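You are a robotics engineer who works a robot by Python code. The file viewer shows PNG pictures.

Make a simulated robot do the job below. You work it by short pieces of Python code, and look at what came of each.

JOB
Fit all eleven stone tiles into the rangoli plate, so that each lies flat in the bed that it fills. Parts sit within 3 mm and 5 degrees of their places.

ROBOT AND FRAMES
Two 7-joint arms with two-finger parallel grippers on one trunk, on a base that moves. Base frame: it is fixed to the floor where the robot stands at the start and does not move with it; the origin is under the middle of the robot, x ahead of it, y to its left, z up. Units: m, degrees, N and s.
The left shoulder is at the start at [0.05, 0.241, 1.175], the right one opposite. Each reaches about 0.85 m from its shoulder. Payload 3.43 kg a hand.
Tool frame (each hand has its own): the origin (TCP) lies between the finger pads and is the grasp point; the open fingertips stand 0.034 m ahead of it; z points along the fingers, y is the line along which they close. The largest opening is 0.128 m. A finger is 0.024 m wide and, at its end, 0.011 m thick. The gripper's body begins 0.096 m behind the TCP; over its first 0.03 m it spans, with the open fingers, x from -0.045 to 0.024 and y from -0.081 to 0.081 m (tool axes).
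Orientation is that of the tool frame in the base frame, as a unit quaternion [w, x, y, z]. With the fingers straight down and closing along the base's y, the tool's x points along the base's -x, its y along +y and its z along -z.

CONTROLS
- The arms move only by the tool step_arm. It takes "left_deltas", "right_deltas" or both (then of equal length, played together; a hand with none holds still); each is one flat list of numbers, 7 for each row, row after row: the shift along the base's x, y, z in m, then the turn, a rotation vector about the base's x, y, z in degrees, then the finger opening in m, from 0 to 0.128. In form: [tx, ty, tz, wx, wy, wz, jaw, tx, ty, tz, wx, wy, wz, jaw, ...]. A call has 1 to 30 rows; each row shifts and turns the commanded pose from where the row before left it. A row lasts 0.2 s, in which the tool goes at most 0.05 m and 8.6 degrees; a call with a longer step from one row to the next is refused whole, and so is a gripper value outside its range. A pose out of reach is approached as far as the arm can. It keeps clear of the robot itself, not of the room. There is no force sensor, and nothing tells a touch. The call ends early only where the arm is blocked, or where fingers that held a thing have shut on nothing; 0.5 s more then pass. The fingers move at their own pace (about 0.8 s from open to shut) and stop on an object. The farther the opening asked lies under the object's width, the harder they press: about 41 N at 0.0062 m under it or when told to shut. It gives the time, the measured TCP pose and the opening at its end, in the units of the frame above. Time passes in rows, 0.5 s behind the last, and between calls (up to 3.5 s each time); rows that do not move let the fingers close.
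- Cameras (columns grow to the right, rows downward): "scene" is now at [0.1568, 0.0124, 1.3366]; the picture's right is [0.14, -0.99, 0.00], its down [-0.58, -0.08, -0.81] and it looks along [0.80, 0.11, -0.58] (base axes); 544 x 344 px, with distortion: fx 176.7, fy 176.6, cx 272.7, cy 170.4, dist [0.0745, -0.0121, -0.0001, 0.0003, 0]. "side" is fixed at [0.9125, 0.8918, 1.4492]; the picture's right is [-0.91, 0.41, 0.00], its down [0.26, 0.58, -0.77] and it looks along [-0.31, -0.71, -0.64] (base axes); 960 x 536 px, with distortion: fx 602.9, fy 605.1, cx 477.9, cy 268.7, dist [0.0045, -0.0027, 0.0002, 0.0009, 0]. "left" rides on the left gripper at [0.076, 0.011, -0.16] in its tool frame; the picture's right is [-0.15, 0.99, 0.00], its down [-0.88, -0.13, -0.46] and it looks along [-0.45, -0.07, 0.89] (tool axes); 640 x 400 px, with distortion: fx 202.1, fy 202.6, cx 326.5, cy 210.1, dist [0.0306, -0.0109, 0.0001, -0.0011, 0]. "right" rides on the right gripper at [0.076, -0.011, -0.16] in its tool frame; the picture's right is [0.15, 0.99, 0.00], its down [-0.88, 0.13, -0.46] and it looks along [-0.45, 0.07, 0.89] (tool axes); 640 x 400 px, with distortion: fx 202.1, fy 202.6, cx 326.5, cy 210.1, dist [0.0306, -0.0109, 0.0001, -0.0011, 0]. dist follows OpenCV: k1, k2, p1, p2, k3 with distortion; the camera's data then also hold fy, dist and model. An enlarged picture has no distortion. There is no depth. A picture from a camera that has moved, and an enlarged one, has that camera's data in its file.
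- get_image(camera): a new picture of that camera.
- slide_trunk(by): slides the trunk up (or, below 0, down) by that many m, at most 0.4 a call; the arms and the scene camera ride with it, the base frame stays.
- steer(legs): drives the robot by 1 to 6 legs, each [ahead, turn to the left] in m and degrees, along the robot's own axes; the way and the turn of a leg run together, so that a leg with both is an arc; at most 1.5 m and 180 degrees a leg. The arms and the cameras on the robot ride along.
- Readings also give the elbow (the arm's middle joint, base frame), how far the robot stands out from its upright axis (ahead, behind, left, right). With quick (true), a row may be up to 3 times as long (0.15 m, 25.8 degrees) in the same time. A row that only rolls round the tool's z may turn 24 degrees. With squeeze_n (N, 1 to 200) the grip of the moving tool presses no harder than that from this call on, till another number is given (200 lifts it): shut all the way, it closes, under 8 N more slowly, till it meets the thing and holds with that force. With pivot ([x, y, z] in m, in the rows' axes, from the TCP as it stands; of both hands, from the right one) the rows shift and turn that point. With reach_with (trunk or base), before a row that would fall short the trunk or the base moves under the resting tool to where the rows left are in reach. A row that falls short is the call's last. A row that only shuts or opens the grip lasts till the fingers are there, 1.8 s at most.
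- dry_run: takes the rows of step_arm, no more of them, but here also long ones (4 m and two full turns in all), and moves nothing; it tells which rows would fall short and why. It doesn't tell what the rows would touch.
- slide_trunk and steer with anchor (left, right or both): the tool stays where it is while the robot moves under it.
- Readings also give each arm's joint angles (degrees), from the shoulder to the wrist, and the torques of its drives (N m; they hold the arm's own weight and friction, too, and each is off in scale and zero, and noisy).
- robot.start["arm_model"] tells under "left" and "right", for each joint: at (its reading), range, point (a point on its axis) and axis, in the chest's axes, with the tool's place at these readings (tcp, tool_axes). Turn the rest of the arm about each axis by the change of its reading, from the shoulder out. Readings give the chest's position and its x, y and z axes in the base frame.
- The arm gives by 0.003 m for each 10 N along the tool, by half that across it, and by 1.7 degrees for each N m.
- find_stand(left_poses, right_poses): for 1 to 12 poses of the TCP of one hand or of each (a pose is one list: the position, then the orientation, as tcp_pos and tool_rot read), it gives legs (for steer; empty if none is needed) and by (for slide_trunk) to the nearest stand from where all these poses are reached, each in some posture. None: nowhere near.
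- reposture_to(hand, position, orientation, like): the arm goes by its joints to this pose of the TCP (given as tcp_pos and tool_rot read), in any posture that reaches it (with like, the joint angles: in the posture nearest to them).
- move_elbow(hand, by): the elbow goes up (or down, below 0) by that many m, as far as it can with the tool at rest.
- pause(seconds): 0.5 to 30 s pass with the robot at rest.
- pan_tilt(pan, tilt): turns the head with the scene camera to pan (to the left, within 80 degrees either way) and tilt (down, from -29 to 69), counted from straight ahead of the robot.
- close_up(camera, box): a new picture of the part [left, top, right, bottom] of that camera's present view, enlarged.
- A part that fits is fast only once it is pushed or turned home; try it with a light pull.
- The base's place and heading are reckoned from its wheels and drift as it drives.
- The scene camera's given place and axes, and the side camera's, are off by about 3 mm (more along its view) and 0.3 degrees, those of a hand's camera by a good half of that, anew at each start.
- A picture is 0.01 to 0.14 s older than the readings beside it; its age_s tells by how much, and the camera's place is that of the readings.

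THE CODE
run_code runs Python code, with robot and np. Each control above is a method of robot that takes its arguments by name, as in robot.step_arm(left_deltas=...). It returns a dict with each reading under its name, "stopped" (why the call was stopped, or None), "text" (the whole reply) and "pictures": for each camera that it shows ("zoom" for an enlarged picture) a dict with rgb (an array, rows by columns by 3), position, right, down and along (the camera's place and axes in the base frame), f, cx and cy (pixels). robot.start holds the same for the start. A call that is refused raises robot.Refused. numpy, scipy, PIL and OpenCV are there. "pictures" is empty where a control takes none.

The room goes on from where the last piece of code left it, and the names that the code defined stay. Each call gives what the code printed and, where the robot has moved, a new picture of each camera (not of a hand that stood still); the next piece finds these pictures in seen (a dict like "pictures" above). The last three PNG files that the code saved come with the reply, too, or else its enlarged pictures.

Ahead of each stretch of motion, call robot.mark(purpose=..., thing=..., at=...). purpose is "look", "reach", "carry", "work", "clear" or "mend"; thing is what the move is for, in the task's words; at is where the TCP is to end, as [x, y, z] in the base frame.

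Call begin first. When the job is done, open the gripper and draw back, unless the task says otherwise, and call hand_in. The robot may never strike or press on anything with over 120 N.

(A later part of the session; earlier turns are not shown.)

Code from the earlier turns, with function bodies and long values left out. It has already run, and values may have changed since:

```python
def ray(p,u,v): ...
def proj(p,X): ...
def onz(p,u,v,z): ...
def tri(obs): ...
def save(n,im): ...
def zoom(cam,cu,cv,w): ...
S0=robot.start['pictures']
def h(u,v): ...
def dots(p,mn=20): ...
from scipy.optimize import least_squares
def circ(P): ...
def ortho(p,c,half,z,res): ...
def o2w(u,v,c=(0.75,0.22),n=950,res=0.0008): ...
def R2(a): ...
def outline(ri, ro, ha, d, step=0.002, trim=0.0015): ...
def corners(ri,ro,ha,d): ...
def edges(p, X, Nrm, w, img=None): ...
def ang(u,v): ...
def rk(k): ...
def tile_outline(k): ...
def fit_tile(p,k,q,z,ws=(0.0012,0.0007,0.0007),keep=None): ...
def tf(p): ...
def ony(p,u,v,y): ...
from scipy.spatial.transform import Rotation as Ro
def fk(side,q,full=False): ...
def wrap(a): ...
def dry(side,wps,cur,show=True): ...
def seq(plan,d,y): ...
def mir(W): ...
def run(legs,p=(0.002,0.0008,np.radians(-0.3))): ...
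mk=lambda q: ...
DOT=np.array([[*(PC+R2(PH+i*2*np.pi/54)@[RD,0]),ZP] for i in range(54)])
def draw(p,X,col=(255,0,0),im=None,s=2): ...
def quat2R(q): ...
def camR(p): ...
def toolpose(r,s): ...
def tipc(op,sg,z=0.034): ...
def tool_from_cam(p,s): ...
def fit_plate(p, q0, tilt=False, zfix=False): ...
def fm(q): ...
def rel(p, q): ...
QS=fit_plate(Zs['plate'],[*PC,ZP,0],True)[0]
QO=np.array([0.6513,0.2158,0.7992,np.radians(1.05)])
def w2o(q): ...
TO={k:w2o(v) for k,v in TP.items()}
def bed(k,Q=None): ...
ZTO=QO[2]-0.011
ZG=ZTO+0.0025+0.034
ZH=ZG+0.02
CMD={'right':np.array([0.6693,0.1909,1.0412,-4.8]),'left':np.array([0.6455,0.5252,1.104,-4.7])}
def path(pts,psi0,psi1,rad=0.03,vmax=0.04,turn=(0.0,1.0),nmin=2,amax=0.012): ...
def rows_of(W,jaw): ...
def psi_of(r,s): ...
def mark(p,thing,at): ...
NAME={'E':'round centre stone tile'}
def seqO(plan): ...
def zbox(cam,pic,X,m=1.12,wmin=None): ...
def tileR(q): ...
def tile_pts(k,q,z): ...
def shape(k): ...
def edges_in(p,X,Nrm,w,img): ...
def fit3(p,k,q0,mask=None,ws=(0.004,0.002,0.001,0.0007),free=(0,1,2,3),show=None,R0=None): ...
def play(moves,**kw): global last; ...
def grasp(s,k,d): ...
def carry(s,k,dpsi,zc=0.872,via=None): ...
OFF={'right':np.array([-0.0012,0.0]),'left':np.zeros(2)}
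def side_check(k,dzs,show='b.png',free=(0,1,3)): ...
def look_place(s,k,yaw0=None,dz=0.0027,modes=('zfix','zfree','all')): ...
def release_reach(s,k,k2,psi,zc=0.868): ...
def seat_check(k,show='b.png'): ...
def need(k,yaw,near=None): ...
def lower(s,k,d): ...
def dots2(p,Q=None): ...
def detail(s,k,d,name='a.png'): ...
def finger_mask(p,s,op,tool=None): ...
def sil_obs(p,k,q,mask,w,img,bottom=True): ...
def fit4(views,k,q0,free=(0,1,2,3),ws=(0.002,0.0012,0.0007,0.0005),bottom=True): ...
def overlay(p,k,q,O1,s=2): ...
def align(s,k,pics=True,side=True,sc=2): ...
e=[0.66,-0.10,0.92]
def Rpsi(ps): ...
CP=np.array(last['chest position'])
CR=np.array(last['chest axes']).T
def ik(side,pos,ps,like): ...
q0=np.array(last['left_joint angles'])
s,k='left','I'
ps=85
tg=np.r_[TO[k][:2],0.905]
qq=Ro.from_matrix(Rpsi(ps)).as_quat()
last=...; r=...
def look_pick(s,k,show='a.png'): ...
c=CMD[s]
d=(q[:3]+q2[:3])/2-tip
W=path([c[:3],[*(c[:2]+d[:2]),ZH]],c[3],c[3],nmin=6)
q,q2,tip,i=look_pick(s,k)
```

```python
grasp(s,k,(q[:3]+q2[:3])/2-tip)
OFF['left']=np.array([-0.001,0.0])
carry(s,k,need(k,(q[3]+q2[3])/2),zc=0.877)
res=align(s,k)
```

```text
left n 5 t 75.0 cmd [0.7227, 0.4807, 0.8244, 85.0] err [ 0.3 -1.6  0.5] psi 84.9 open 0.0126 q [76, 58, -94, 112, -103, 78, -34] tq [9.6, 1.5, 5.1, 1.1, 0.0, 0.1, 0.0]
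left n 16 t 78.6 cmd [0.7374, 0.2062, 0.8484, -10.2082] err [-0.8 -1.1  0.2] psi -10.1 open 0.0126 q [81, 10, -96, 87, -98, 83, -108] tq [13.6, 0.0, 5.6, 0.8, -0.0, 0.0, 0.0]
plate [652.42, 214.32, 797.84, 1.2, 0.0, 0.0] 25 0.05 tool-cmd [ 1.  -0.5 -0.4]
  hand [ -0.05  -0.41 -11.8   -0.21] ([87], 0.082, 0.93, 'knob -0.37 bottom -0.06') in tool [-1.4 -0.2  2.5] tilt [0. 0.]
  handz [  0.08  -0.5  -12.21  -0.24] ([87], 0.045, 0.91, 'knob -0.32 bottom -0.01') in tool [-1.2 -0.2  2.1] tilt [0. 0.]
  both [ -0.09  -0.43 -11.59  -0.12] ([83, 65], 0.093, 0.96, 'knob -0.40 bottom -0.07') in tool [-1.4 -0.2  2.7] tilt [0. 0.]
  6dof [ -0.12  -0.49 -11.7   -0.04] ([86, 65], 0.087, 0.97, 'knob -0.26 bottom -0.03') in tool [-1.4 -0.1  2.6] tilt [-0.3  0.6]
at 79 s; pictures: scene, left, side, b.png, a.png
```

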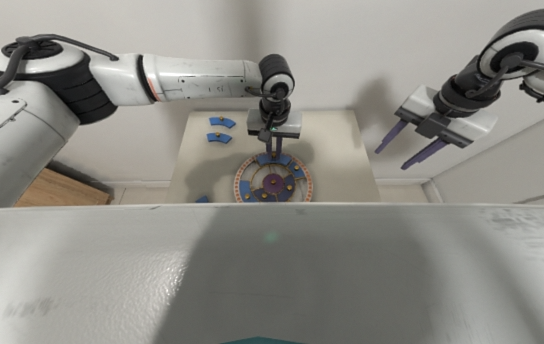

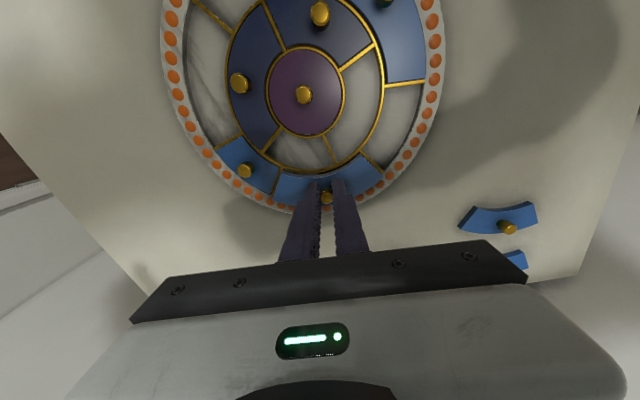

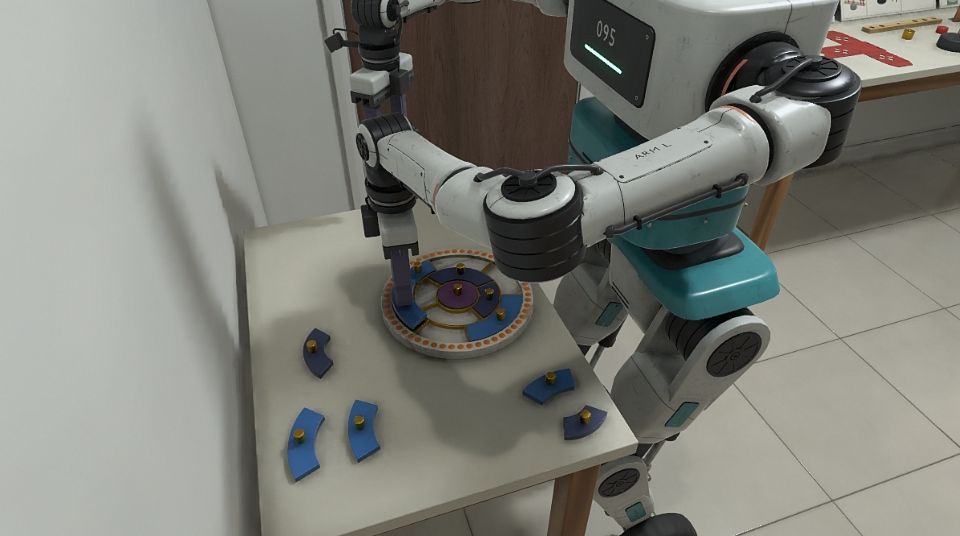

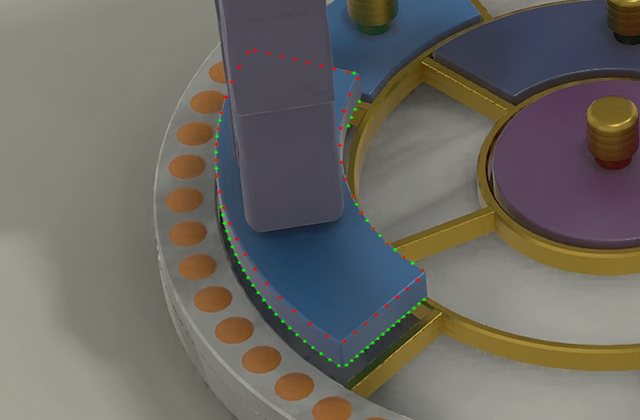

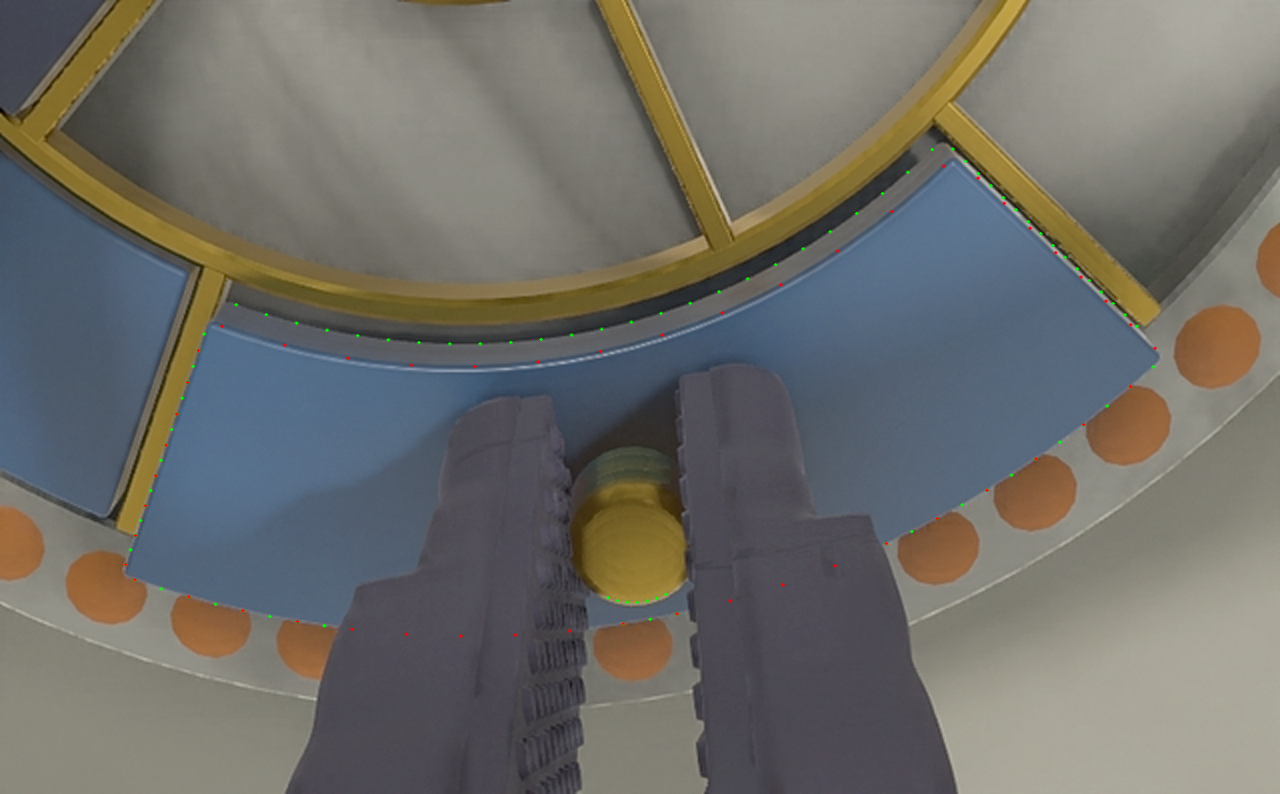

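```python
KH=0.017
lower(s,k,[-0.0001,-0.00045,-0.0122,-0.1])
res=align(s,k,sc=1)
```

```text
left n 6 t 80.0 cmd [0.7373, 0.2057, 0.8362, -10.3082] err [ 1.2 -0.   0.3] psi -10.6 open 0.0126 q [80, 10, -96, 86, -99, 82, -109] tq [13.3, 0.2, 4.9, 1.3, -0.2, -0.1, -0.0]
plate [651.95, 214.34, 797.79, 1.14, 0.04, -0.04] 31 0.05 tool-cmd [ 1.2 -0.6  0.6]
  hand [-0.79  1.13 -0.63  0.76] ([42], 0.061, 0.95, 'knob 0.11 bottom 0.00') in tool [-1.7 -1.2  2.5] tilt [0. 0.]
  handz [ 0.82 -0.55 -4.14  0.06] ([59], 0.06, 1.0, 'knob -0.11 bottom 0.00') in tool [ 0.2  0.1 -1. ] tilt [0. 0.]
  both [-0.83  1.15 -0.59  0.77] ([42, 19], 0.088, 0.89, 'knob 0.02 bottom 0.00') in tool [-1.7 -1.3  2.5] tilt [0. 0.]
  6dof [-0.88  1.4  -0.33  0.61] ([41, 21], 0.07, 0.94, 'knob 0.00 bottom 0.00') in tool [-1.8 -1.5  2.8] tilt [ 0.4 -0.9]
at 80 s; pictures: scene, left, side, b.png, a.png
```

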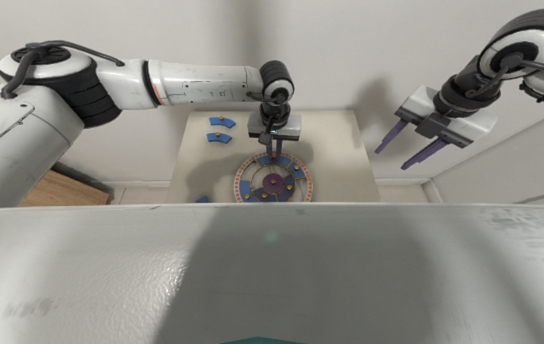

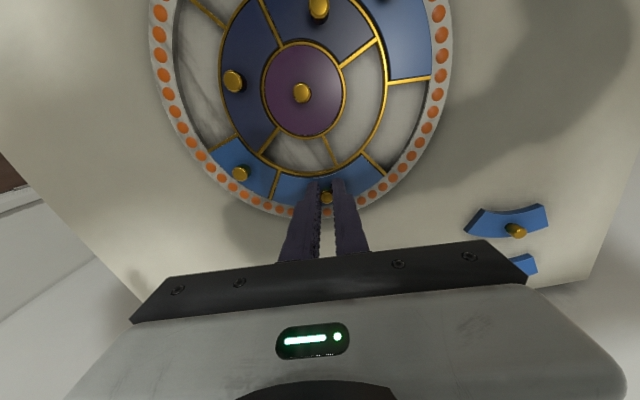

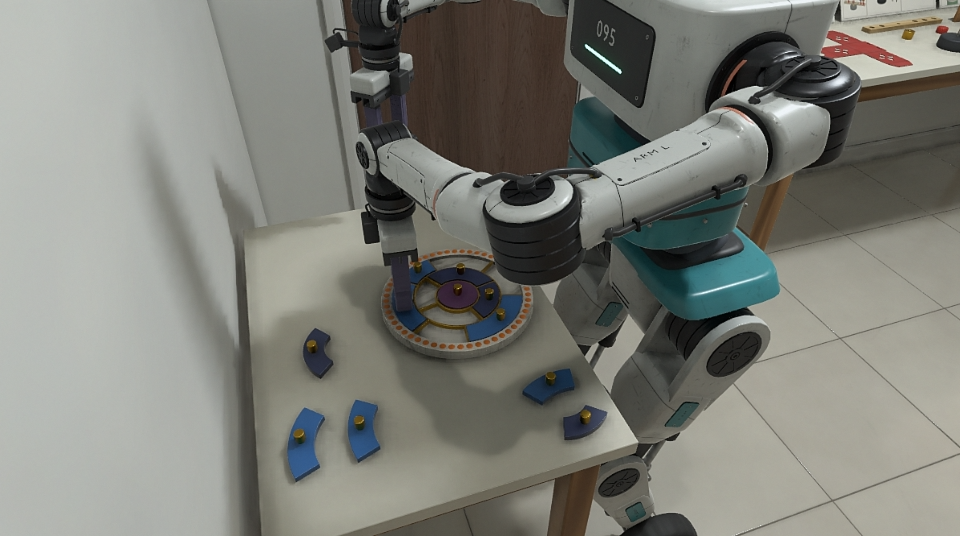

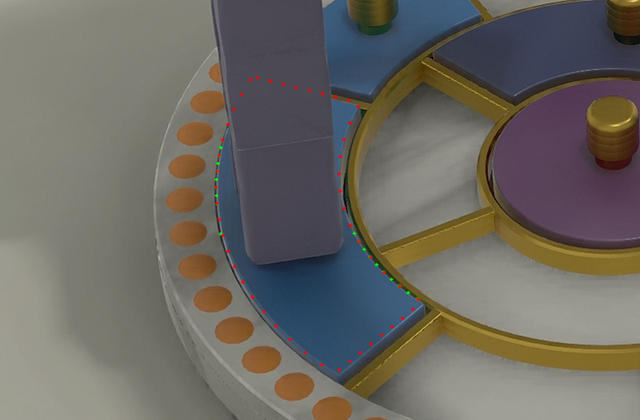

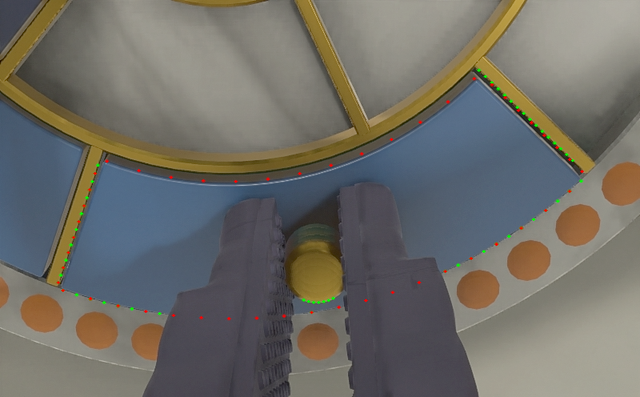

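```python
print(dry(s,seqO([('J',-10)]),CMD[s])['text'])
print(dry(s,seqO([('C',0),('B',100),('A',8)]),CMD[s])['text'])
release_reach('left','I','J',-10)
q,q2,tip,i=look_pick('left','J')
```

```text
every row is in reach
every row is in reach
left n 1 t 81.2 cmd [0.7373, 0.2057, 0.8362, -10.3082] err [ 0.6 -0.6 -1.5] psi -10.6 open 0.0214 q [80, 10, -96, 86, -99, 82, -109] tq [13.5, -0.1, 5.4, 0.9, 0.1, 0.1, 0.0]
left n 13 t 84.3 cmd [0.5942, 0.4251, 0.8447, -10.0] err [ 0.3  0.3 -1.3] psi -10.0 open 0.0345 q [80, 56, -103, 139, -111, 80, -100] tq [7.4, 1.2, 3.9, 2.2, -0.0, 0.0, -0.0]
tool-cmd [ 0.4 -1.5 -0.9] tilt [0.2  0.16]
J tile-tip [  0.99   0.79 -22.44] yaw -83.11 (model -83.29) (76, 0.032, 1.0) | z fixed [  1.01   0.79 -22.5 ] -83.12 (76, 0.028, 1.0) | sil [  1.15   0.73 -22.5 ] -83.07
at 84 s; pictures: scene, left, side, a.png
```

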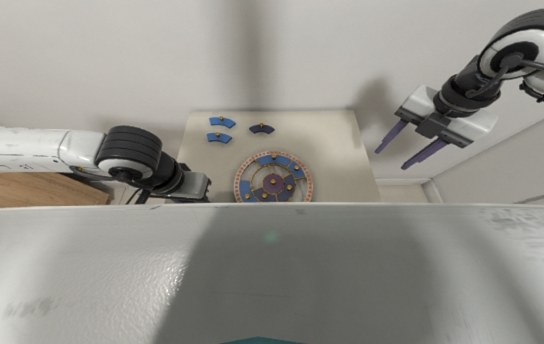

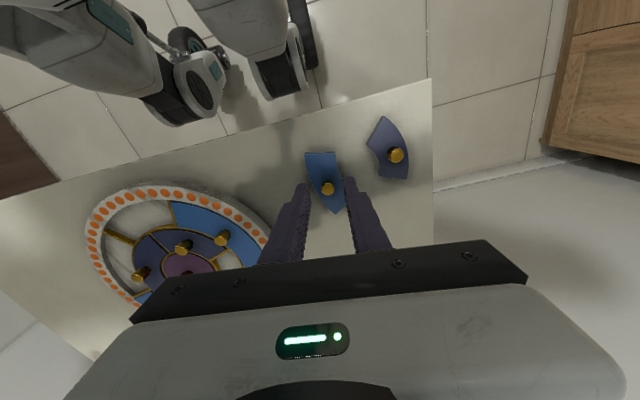

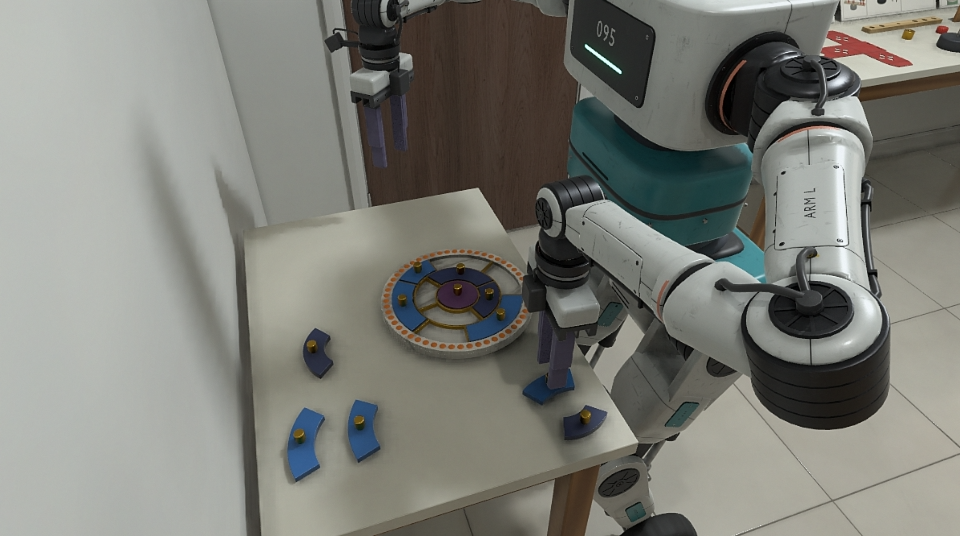

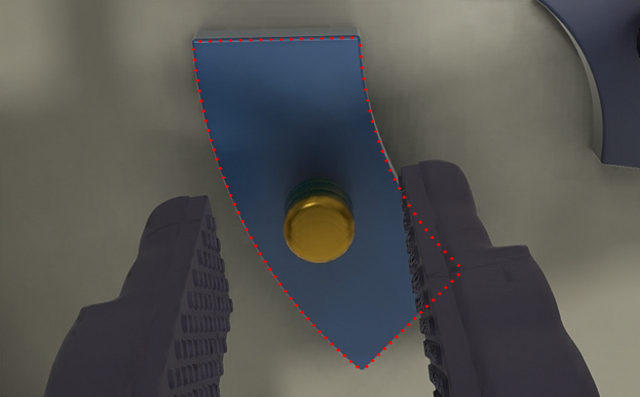

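```python
seat_check('I',None)
s,k='left','J'
grasp(s,k,(q[:3]+q2[:3])/2-tip)
OFF['left']=np.array([-0.0005,0.0])
carry(s,k,need(k,(q[3]+q2[3])/2),zc=0.873)
res=align(s,k)
```

```text
seat I tile-bed [ 0.73 -0.54] yaw -0.20 (97, 0.113, 0.85)
left n 5 t 86.0 cmd [0.5952, 0.4259, 0.8249, -10.0] err [ 1.3 -0.3  0.3] psi -10.0 open 0.0126 q [77, 56, -105, 137, -114, 79, -100] tq [8.0, 1.3, 3.8, 2.4, 0.1, -0.0, 0.0]
left n 23 t 90.9 cmd [0.7027, 0.2864, 0.8489, 126.8142] err [-1.   0.5  0.3] psi 126.6 open 0.0126 q [75, 26, -90, 107, -105, 88, 32] tq [11.8, 0.6, 5.5, 1.4, -0.1, -0.1, -0.0]
plate [651.99, 214.7, 798.97, 1.2, 0.07, -0.04] 40 0.04 tool-cmd [-0.1  0.1  1.9]
  hand [  0.6   -0.77 -13.47   0.49] ([53], 0.058, 0.98, 'knob -0.10 bottom -0.03') in tool [ 0.5 -0.1  2.5] tilt [0. 0.]
  handz [  0.57  -0.49 -14.32   0.39] ([54], 0.047, 1.0, 'knob 0.03 bottom 0.02') in tool [0.8 0.  1.6] tilt [0. 0.]
  both [  0.54  -0.98 -12.82   0.61] ([53, 70], 0.093, 0.95, 'knob -0.20 bottom -0.07') in tool [ 0.4 -0.3  3.1] tilt [0. 0.]
  6dof [  0.5   -0.96 -13.     0.78] ([54, 65], 0.081, 0.92, 'knob 0.00 bottom -0.04') in tool [ 0.4 -0.3  3. ] tilt [-1.  -0.2]
at 91 s; pictures: scene, left, side, b.png, a.png
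```

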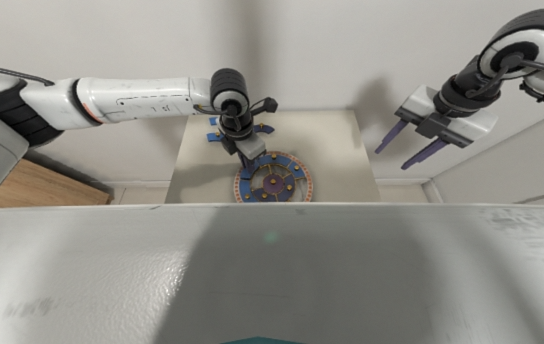

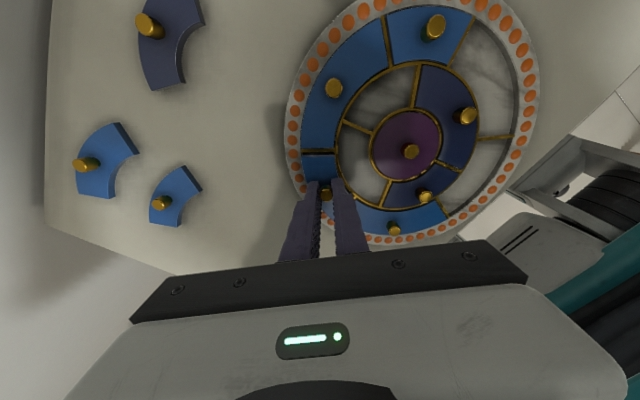

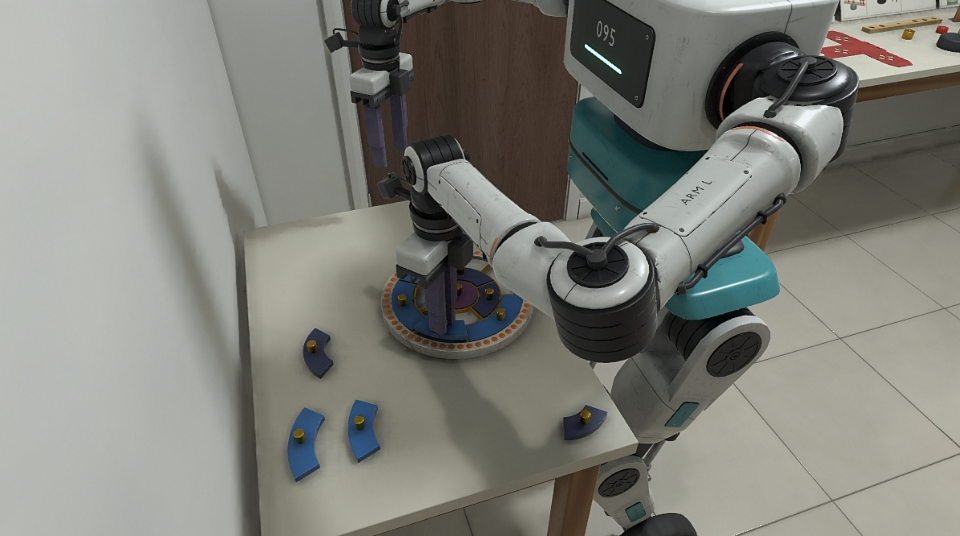

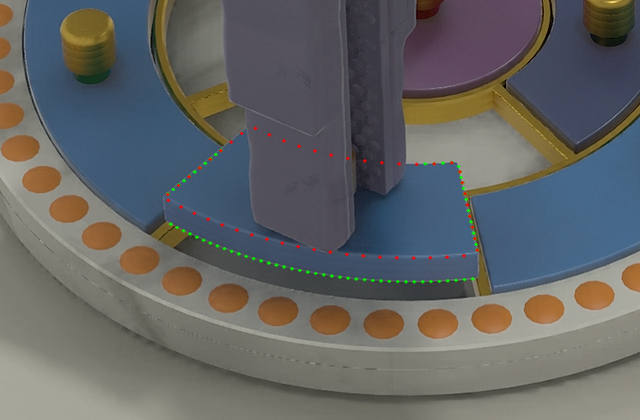

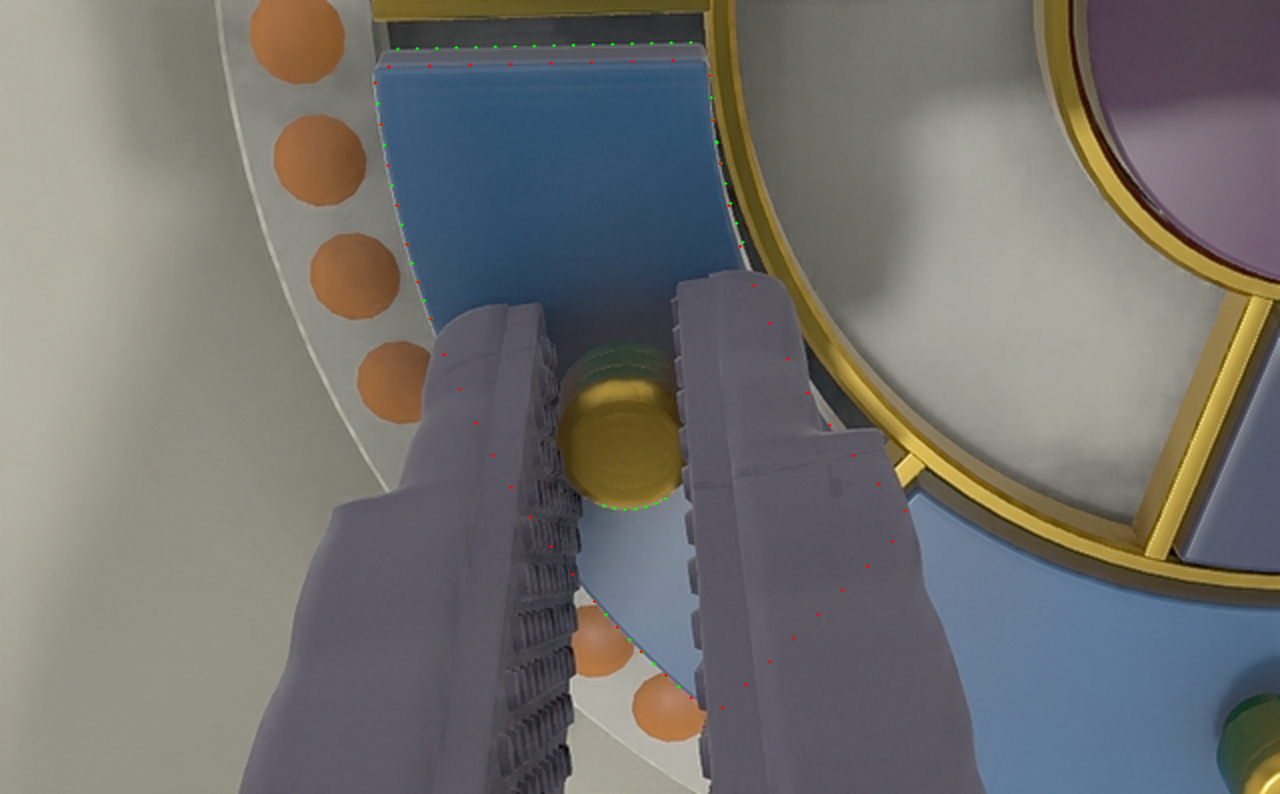

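```python
def down_check(s,k):
    pic=robot.get_image(camera=s)['pictures'][s];P,R=tool_from_cam(pic,s);tip=P+R[:,2]*0.034
    pp=zbox(s,pic,DOT,1.1);Q,n,e=fit_plate(pp,QO,True);B=bed(k,np.zeros(4))
    p=rel(zbox(s,pic,tile_pts(k,np.r_[tip[:2],B[2]+Q[3]],tip[2]),1.22),Q);P,R=tool_from_cam(p,s);tip=P+R[:,2]*0.034
    print('plate',fm(Q),n,'tip - seated tile top',((tip-[*B[:2],0.0018])*1e3).round(2))
    ps=zbox('side',S0['side'],tile_pts(k,bed(k,QS),0.805))
    save('a.png',np.hstack([(255*(p['rgb']/255.)**0.7).astype(np.uint8),ps['rgb'][70:70+p['rgb'].shape[0],180:780]]))
lower(s,k,[0.0004,-0.00085,-0.0134,0.55])
down_check(s,k)
c=CMD[s];tg=np.r_[TO['K'][:2],ZH]
WK=path([c[:3],[*c[:2],0.868],[*(0.3*c[:2]+0.7*tg[:2]),0.862],tg],c[3],c[3],rad=0.03)
print(robot.dry_run(left_deltas=rows_of(WK,0.03))['text'])
```

```text
left n 6 t 92.3 cmd [0.7031, 0.2856, 0.8355, 127.3642] err [0.2 1.  1.6] psi 127.0 open 0.0126 q [74, 26, -90, 105, -106, 87, 32] tq [10.5, -0.9, 5.5, 1.5, 0.0, -0.9, 0.0]
plate [651.38, 215.29, 798.57, 1.22, -0.06, -0.04] 39 tip - seated tile top [-0.23 -0.32  3.29]
every row is in reach
at 92 s; pictures: scene, left, side, a.png
```

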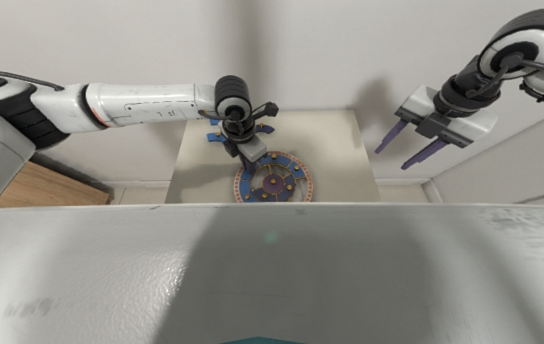

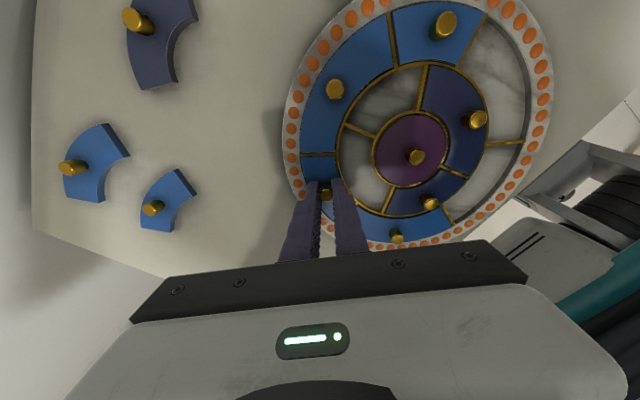

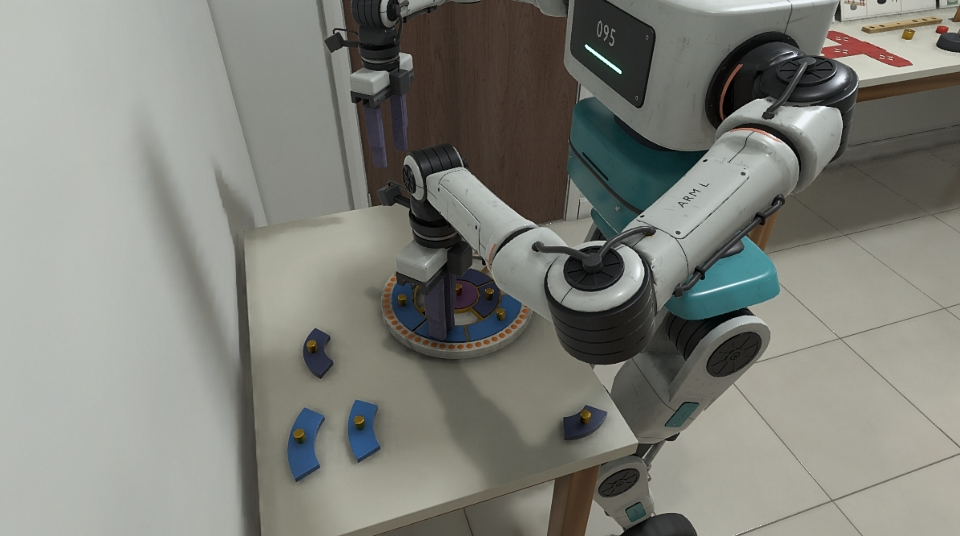

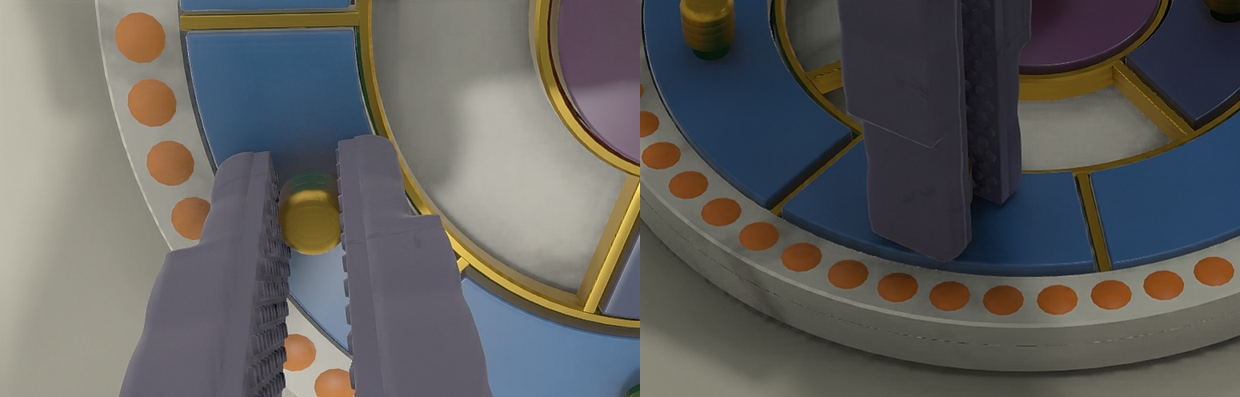

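```python
c=CMD[s].copy();tg=np.r_[TO['K'][:2]+[0.0005,0.0005],ZH-0.0015]
mark('clear',NAME['J'],c)
play({s:(np.array([c,c]),0.022)})
W=path([c[:3],[*c[:2],0.87],[*(0.3*c[:2]+0.7*tg[:2]),0.862],tg],c[3],c[3],rad=0.018)
mark('reach',NAME['K'],[*tg[:2],ZG])
play({s:(W,np.where(np.arange(1,len(W))>np.argmax(W[:,2]>c[2]+0.016),0.034,0.022))})
k='K';q,q2,tip,i=look_pick(s,k)
def carry_path(s,k,c,dpsi,zc=0.877):
    b=bed(k)[:2]+OFF[s];zt=c[2]+0.024
    return path([c[:3],[*c[:2],c[2]+0.018],[*(0.65*c[:2]+0.35*b),zc],[*b,zc],[*b,zt]],c[3],c[3]+dpsi,rad=0.025,turn=(0.12,0.9))
cg=CMD[s]+np.r_[(q[:3]+q2[:3])/2-tip+[0,0,0.0027],0]
print(robot.dry_run(left_deltas=rows_of(np.vstack([CMD[s],carry_path(s,k,cg,need(k,q[3]))]),0.03))['text'])
```

```text
left n 1 t 93.1 cmd [0.7031, 0.2856, 0.8355, 127.3642] err [ 0.3 -1.6  1.3] psi 127.4 open 0.0222 q [74, 26, -90, 105, -106, 87, 32] tq [11.7, 0.6, 5.7, 1.9, -0.0, -0.0, 0.1]
left n 12 t 95.9 cmd [0.5846, 0.5001, 0.8432, 127.3642] err [-1.4 -0.1 -1.9] psi 127.4 open 0.0342 q [67, 76, -92, 142, -113, 80, 20] tq [5.2, 2.8, 3.8, 2.1, -0.0, 0.1, 0.1]
tool-cmd [-0.4  0.3  0.3] tilt [ 0.1  -0.03]
K tile-tip [  0.03  -0.31 -20.15] yaw 99.33 (model 99.08) (64, 0.007, 1.0) | z fixed [-2.0e-02 -4.0e-02 -2.1e+01] 99.24 (64, 0.054, 1.0) | sil [ -0.32   0.11 -21.  ] 99.45
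every row is in reach
at 96 s; pictures: scene, left, side, a.png
```

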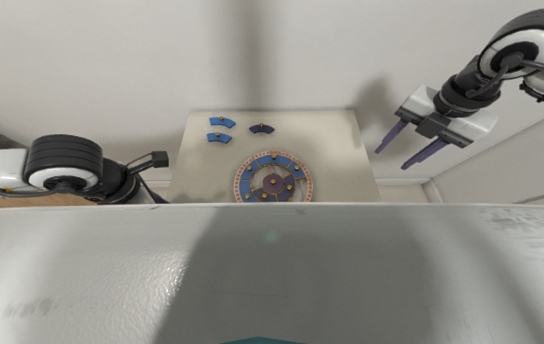

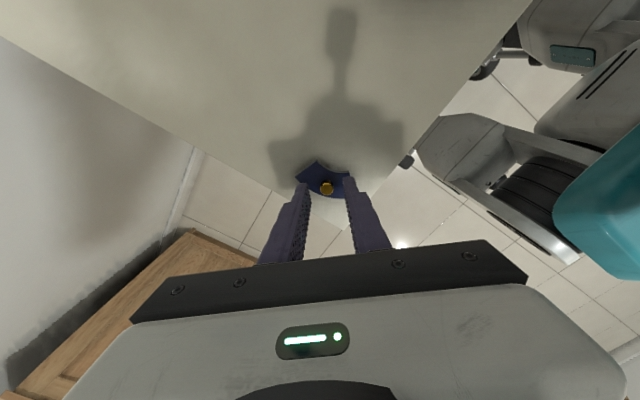

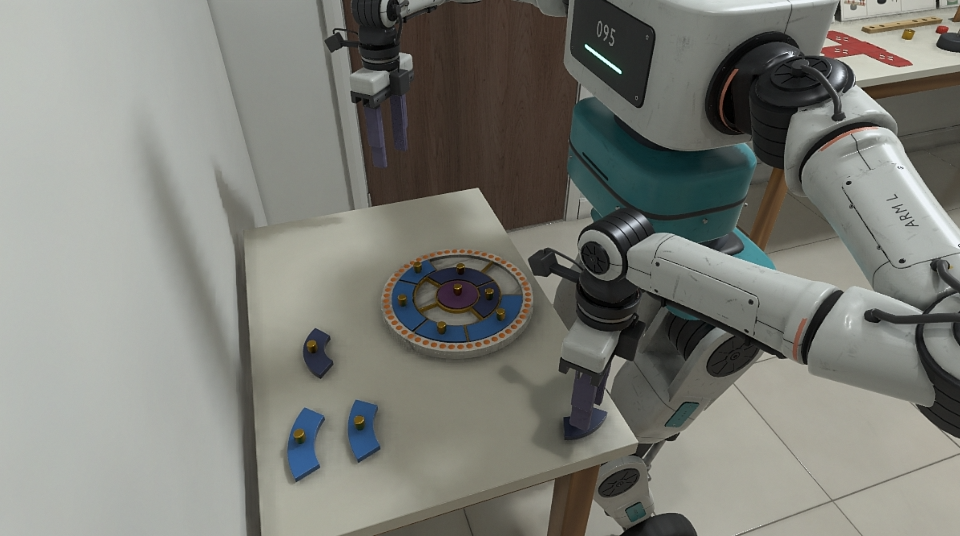

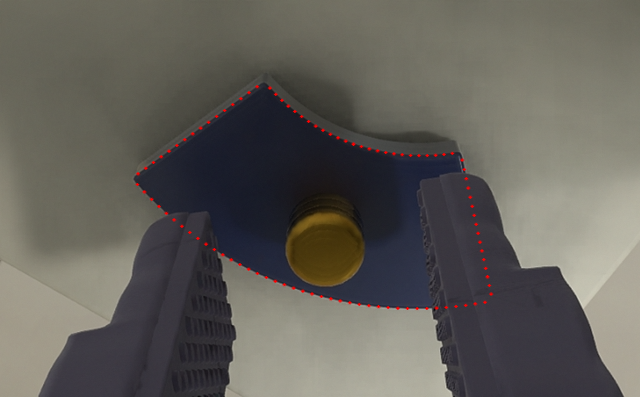

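```python
seat_check('J',None)
grasp(s,k,(q[:3]+q2[:3])/2-tip)
W=carry_path(s,k,CMD[s],need(k,q[3]))
mark('carry',NAME[k],W[-1,:3]-[0,0,0.012])
play({s:(W,0.0)})
res=align(s,k)
```

```text
seat J tile-bed [ 0.13 -0.88] yaw 0.76 (89, 0.148, 0.8)
left n 5 t 97.5 cmd [0.5846, 0.4999, 0.8253, 127.3642] err [-1.4  1.3  0.1] psi 127.4 open 0.0128 q [65, 75, -93, 141, -116, 78, 21] tq [5.4, 2.8, 3.6, 2.6, -0.1, 0.0, 0.0]
left n 22 t 102.2 cmd [0.6966, 0.1916, 0.8493, 0.1841] err [1.1 1.3 0.7] psi 0.3 open 0.0128 q [80, 9, -95, 93, -100, 84, -90] tq [12.6, -0.0, 5.8, 1.3, -0.1, -0.0, 0.0]
plate [650.75, 214.68, 799.23, 1.21, -0.03, 0.09] 37 0.04 tool-cmd [0.2 1.  1.1]
  hand [  0.72  -1.66 -12.98   0.03] ([76], 0.045, 0.97, 'knob -0.10 bottom -0.06') in tool [ 0.8 -0.2  2.5] tilt [0. 0.]
  handz [  0.88  -1.67 -13.45   0.14] ([73], 0.029, 0.99, 'knob -0.04 bottom -0.01') in tool [ 1.  -0.1  2. ] tilt [0. 0.]
  both [  0.55  -1.67 -12.47  -0.07] ([75, 52], 0.105, 0.92, 'knob -0.14 bottom -0.10') in tool [ 0.7 -0.1  3. ] tilt [0. 0.]
  6dof [  0.64  -1.76 -12.73   0.31] ([75, 52], 0.062, 0.94, 'knob -0.05 bottom -0.05') in tool [ 0.8 -0.   2.8] tilt [-1.2  0.3]
at 102 s; pictures: scene, left, side, b.png, a.png
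```

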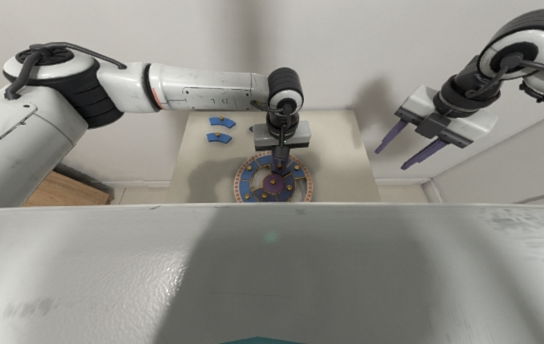

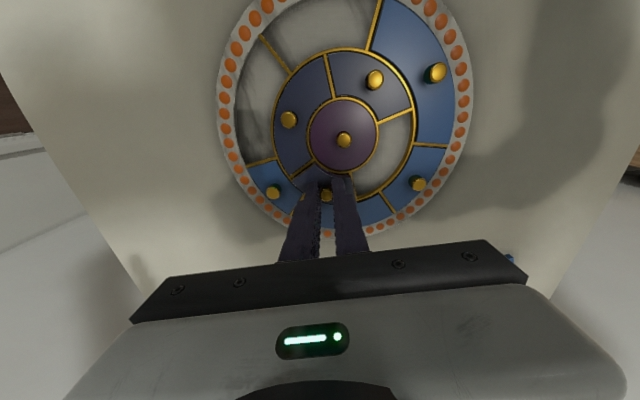

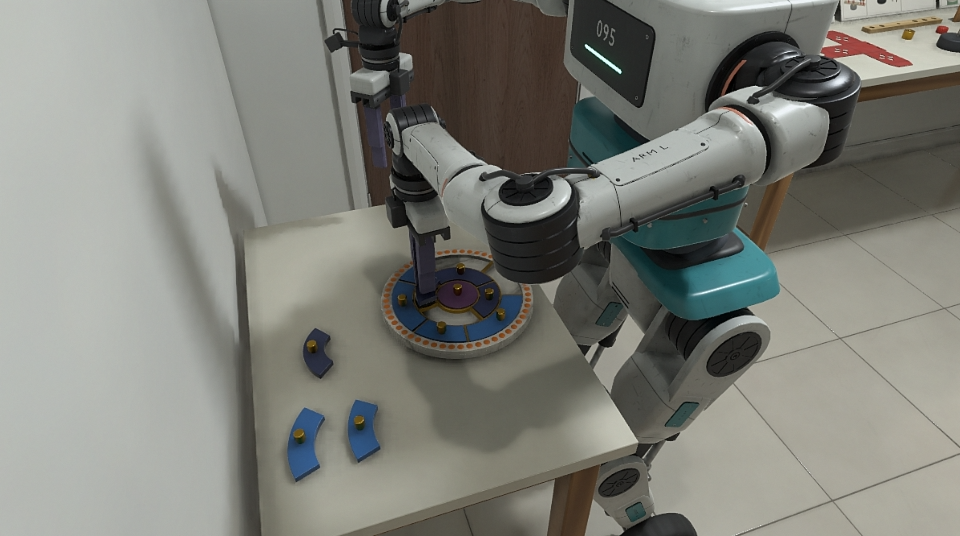

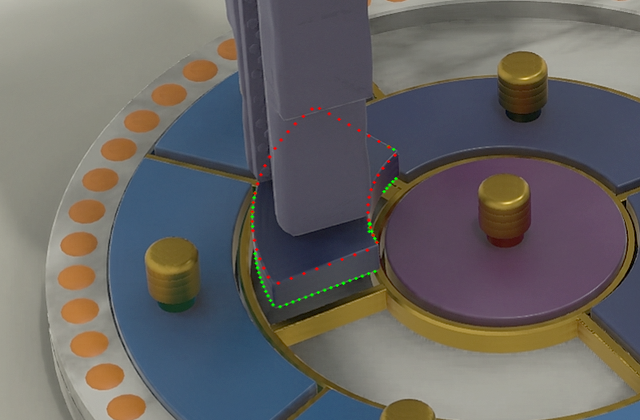

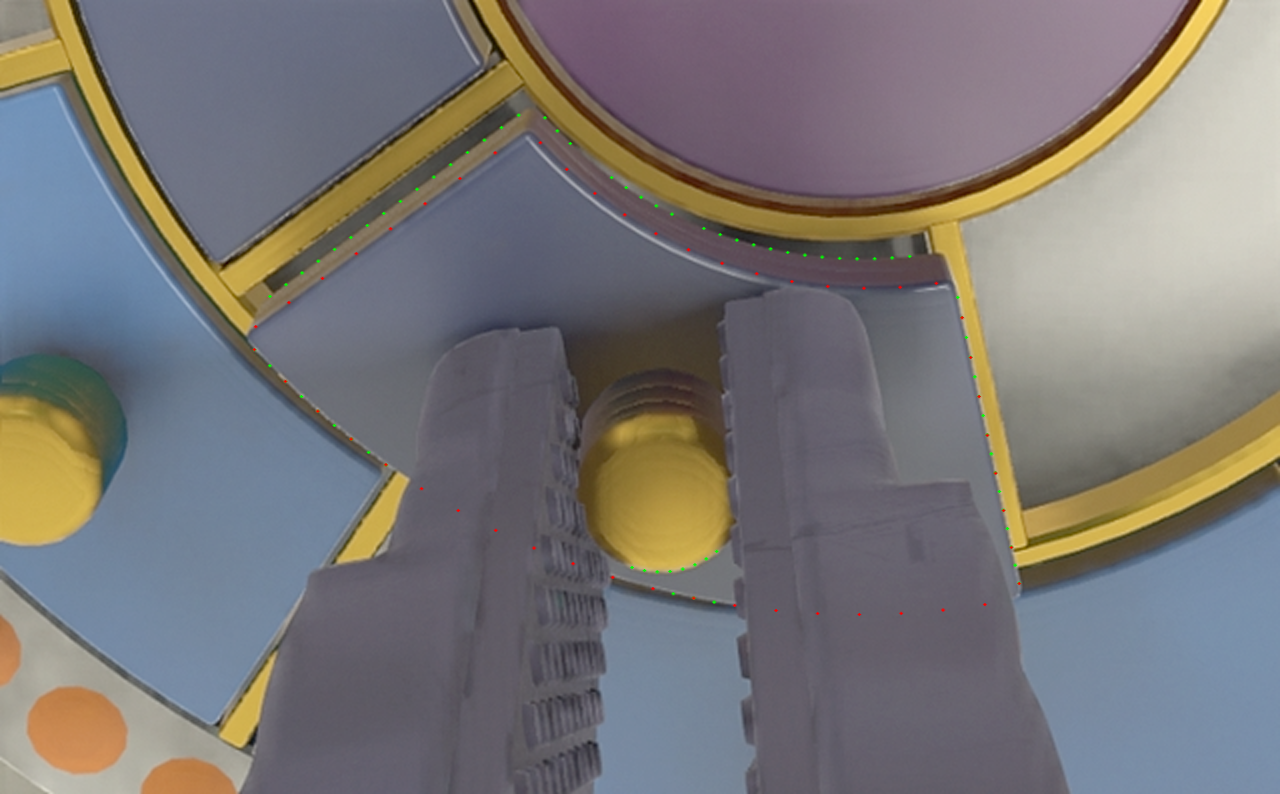

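```python
lower(s,k,[0.00055,-0.0016,-0.0127,0.1])
down_check(s,k)
```

```text
left n 6 t 103.6 cmd [0.6972, 0.19, 0.8366, 0.2841] err [ 0.7  0.3 -0.6] psi 0.3 open 0.0128 q [79, 8, -96, 92, -101, 83, -90] tq [11.9, -0.8, 5.0, 1.1, 0.0, -0.2, 0.0]
plate [651.74, 214.06, 798.45, 1.12, 0.09, 0.16] 36 tip - seated tile top [0.42 0.04 3.36]
at 104 s; pictures: scene, left, side, a.png
```

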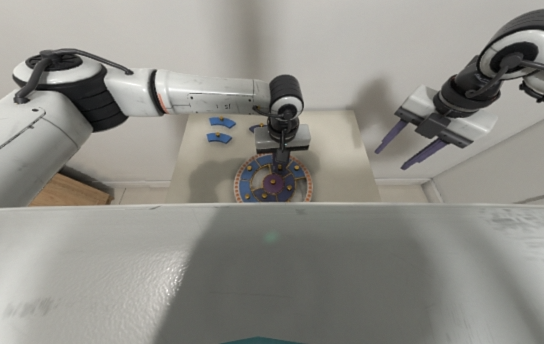

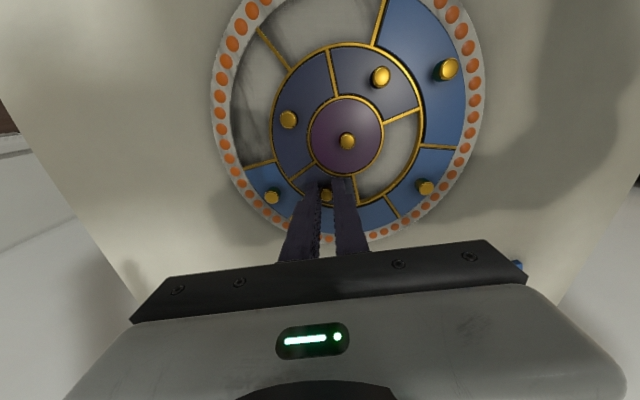

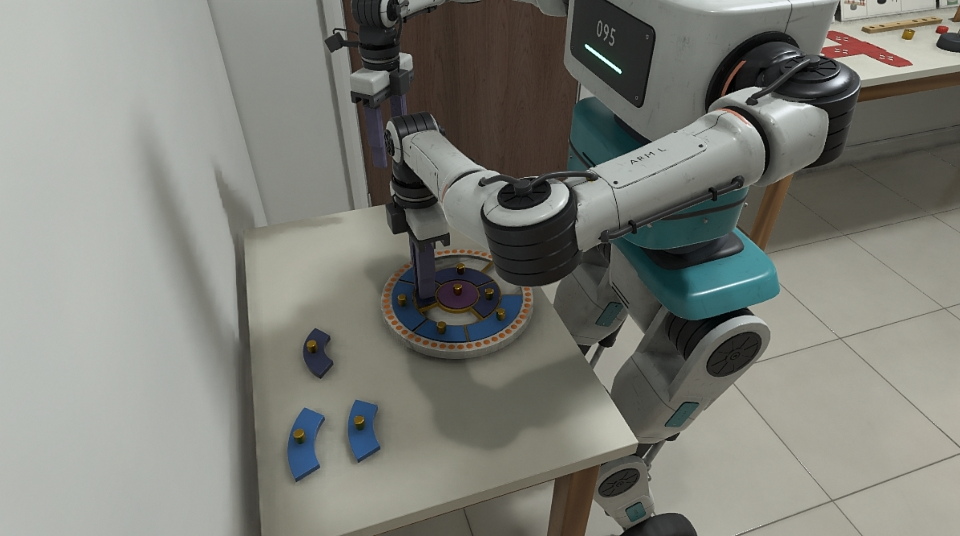

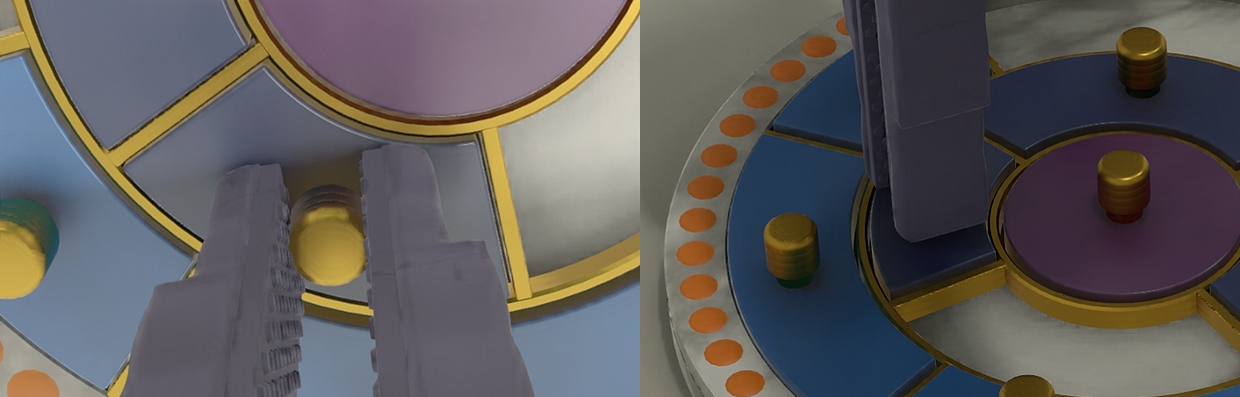

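```python
OFF['left']=np.array([-0.0002,-0.0007])
release_reach('left','K','C',0.3)
k='C';q,q2,tip,i=look_pick('left','C')
```

```text
left n 1 t 104.4 cmd [0.6972, 0.19, 0.8366, 0.2841] err [ 0.1  0.7 -1.1] psi 0.5 open 0.0226 q [79, 8, -96, 92, -101, 83, -90] tq [12.3, 0.0, 5.8, 1.4, 0.1, -0.0, -0.0]
left n 10 t 106.8 cmd [0.8873, 0.2361, 0.8447, 0.3] err [ 0.8  0.7 -0.1] psi 0.5 open 0.0347 q [81, 0, -92, 43, -95, 82, -132] tq [16.0, 0.4, 3.2, 1.1, -0.0, -0.0, 0.0]
tool-cmd [ 0.5 -0.7 -0.5] tilt [-0.13 -0.05]
C tile-tip [ -0.27  -0.23 -22.72] yaw -7.39 (model -7.53) (79, 0.019, 1.0) | z fixed [ -0.33  -0.22 -22.5 ] -7.40 (79, 0.039, 1.0) | sil [ -0.2  -0.2 -22.5] -7.39
at 107 s; pictures: scene, left, side, a.png
```

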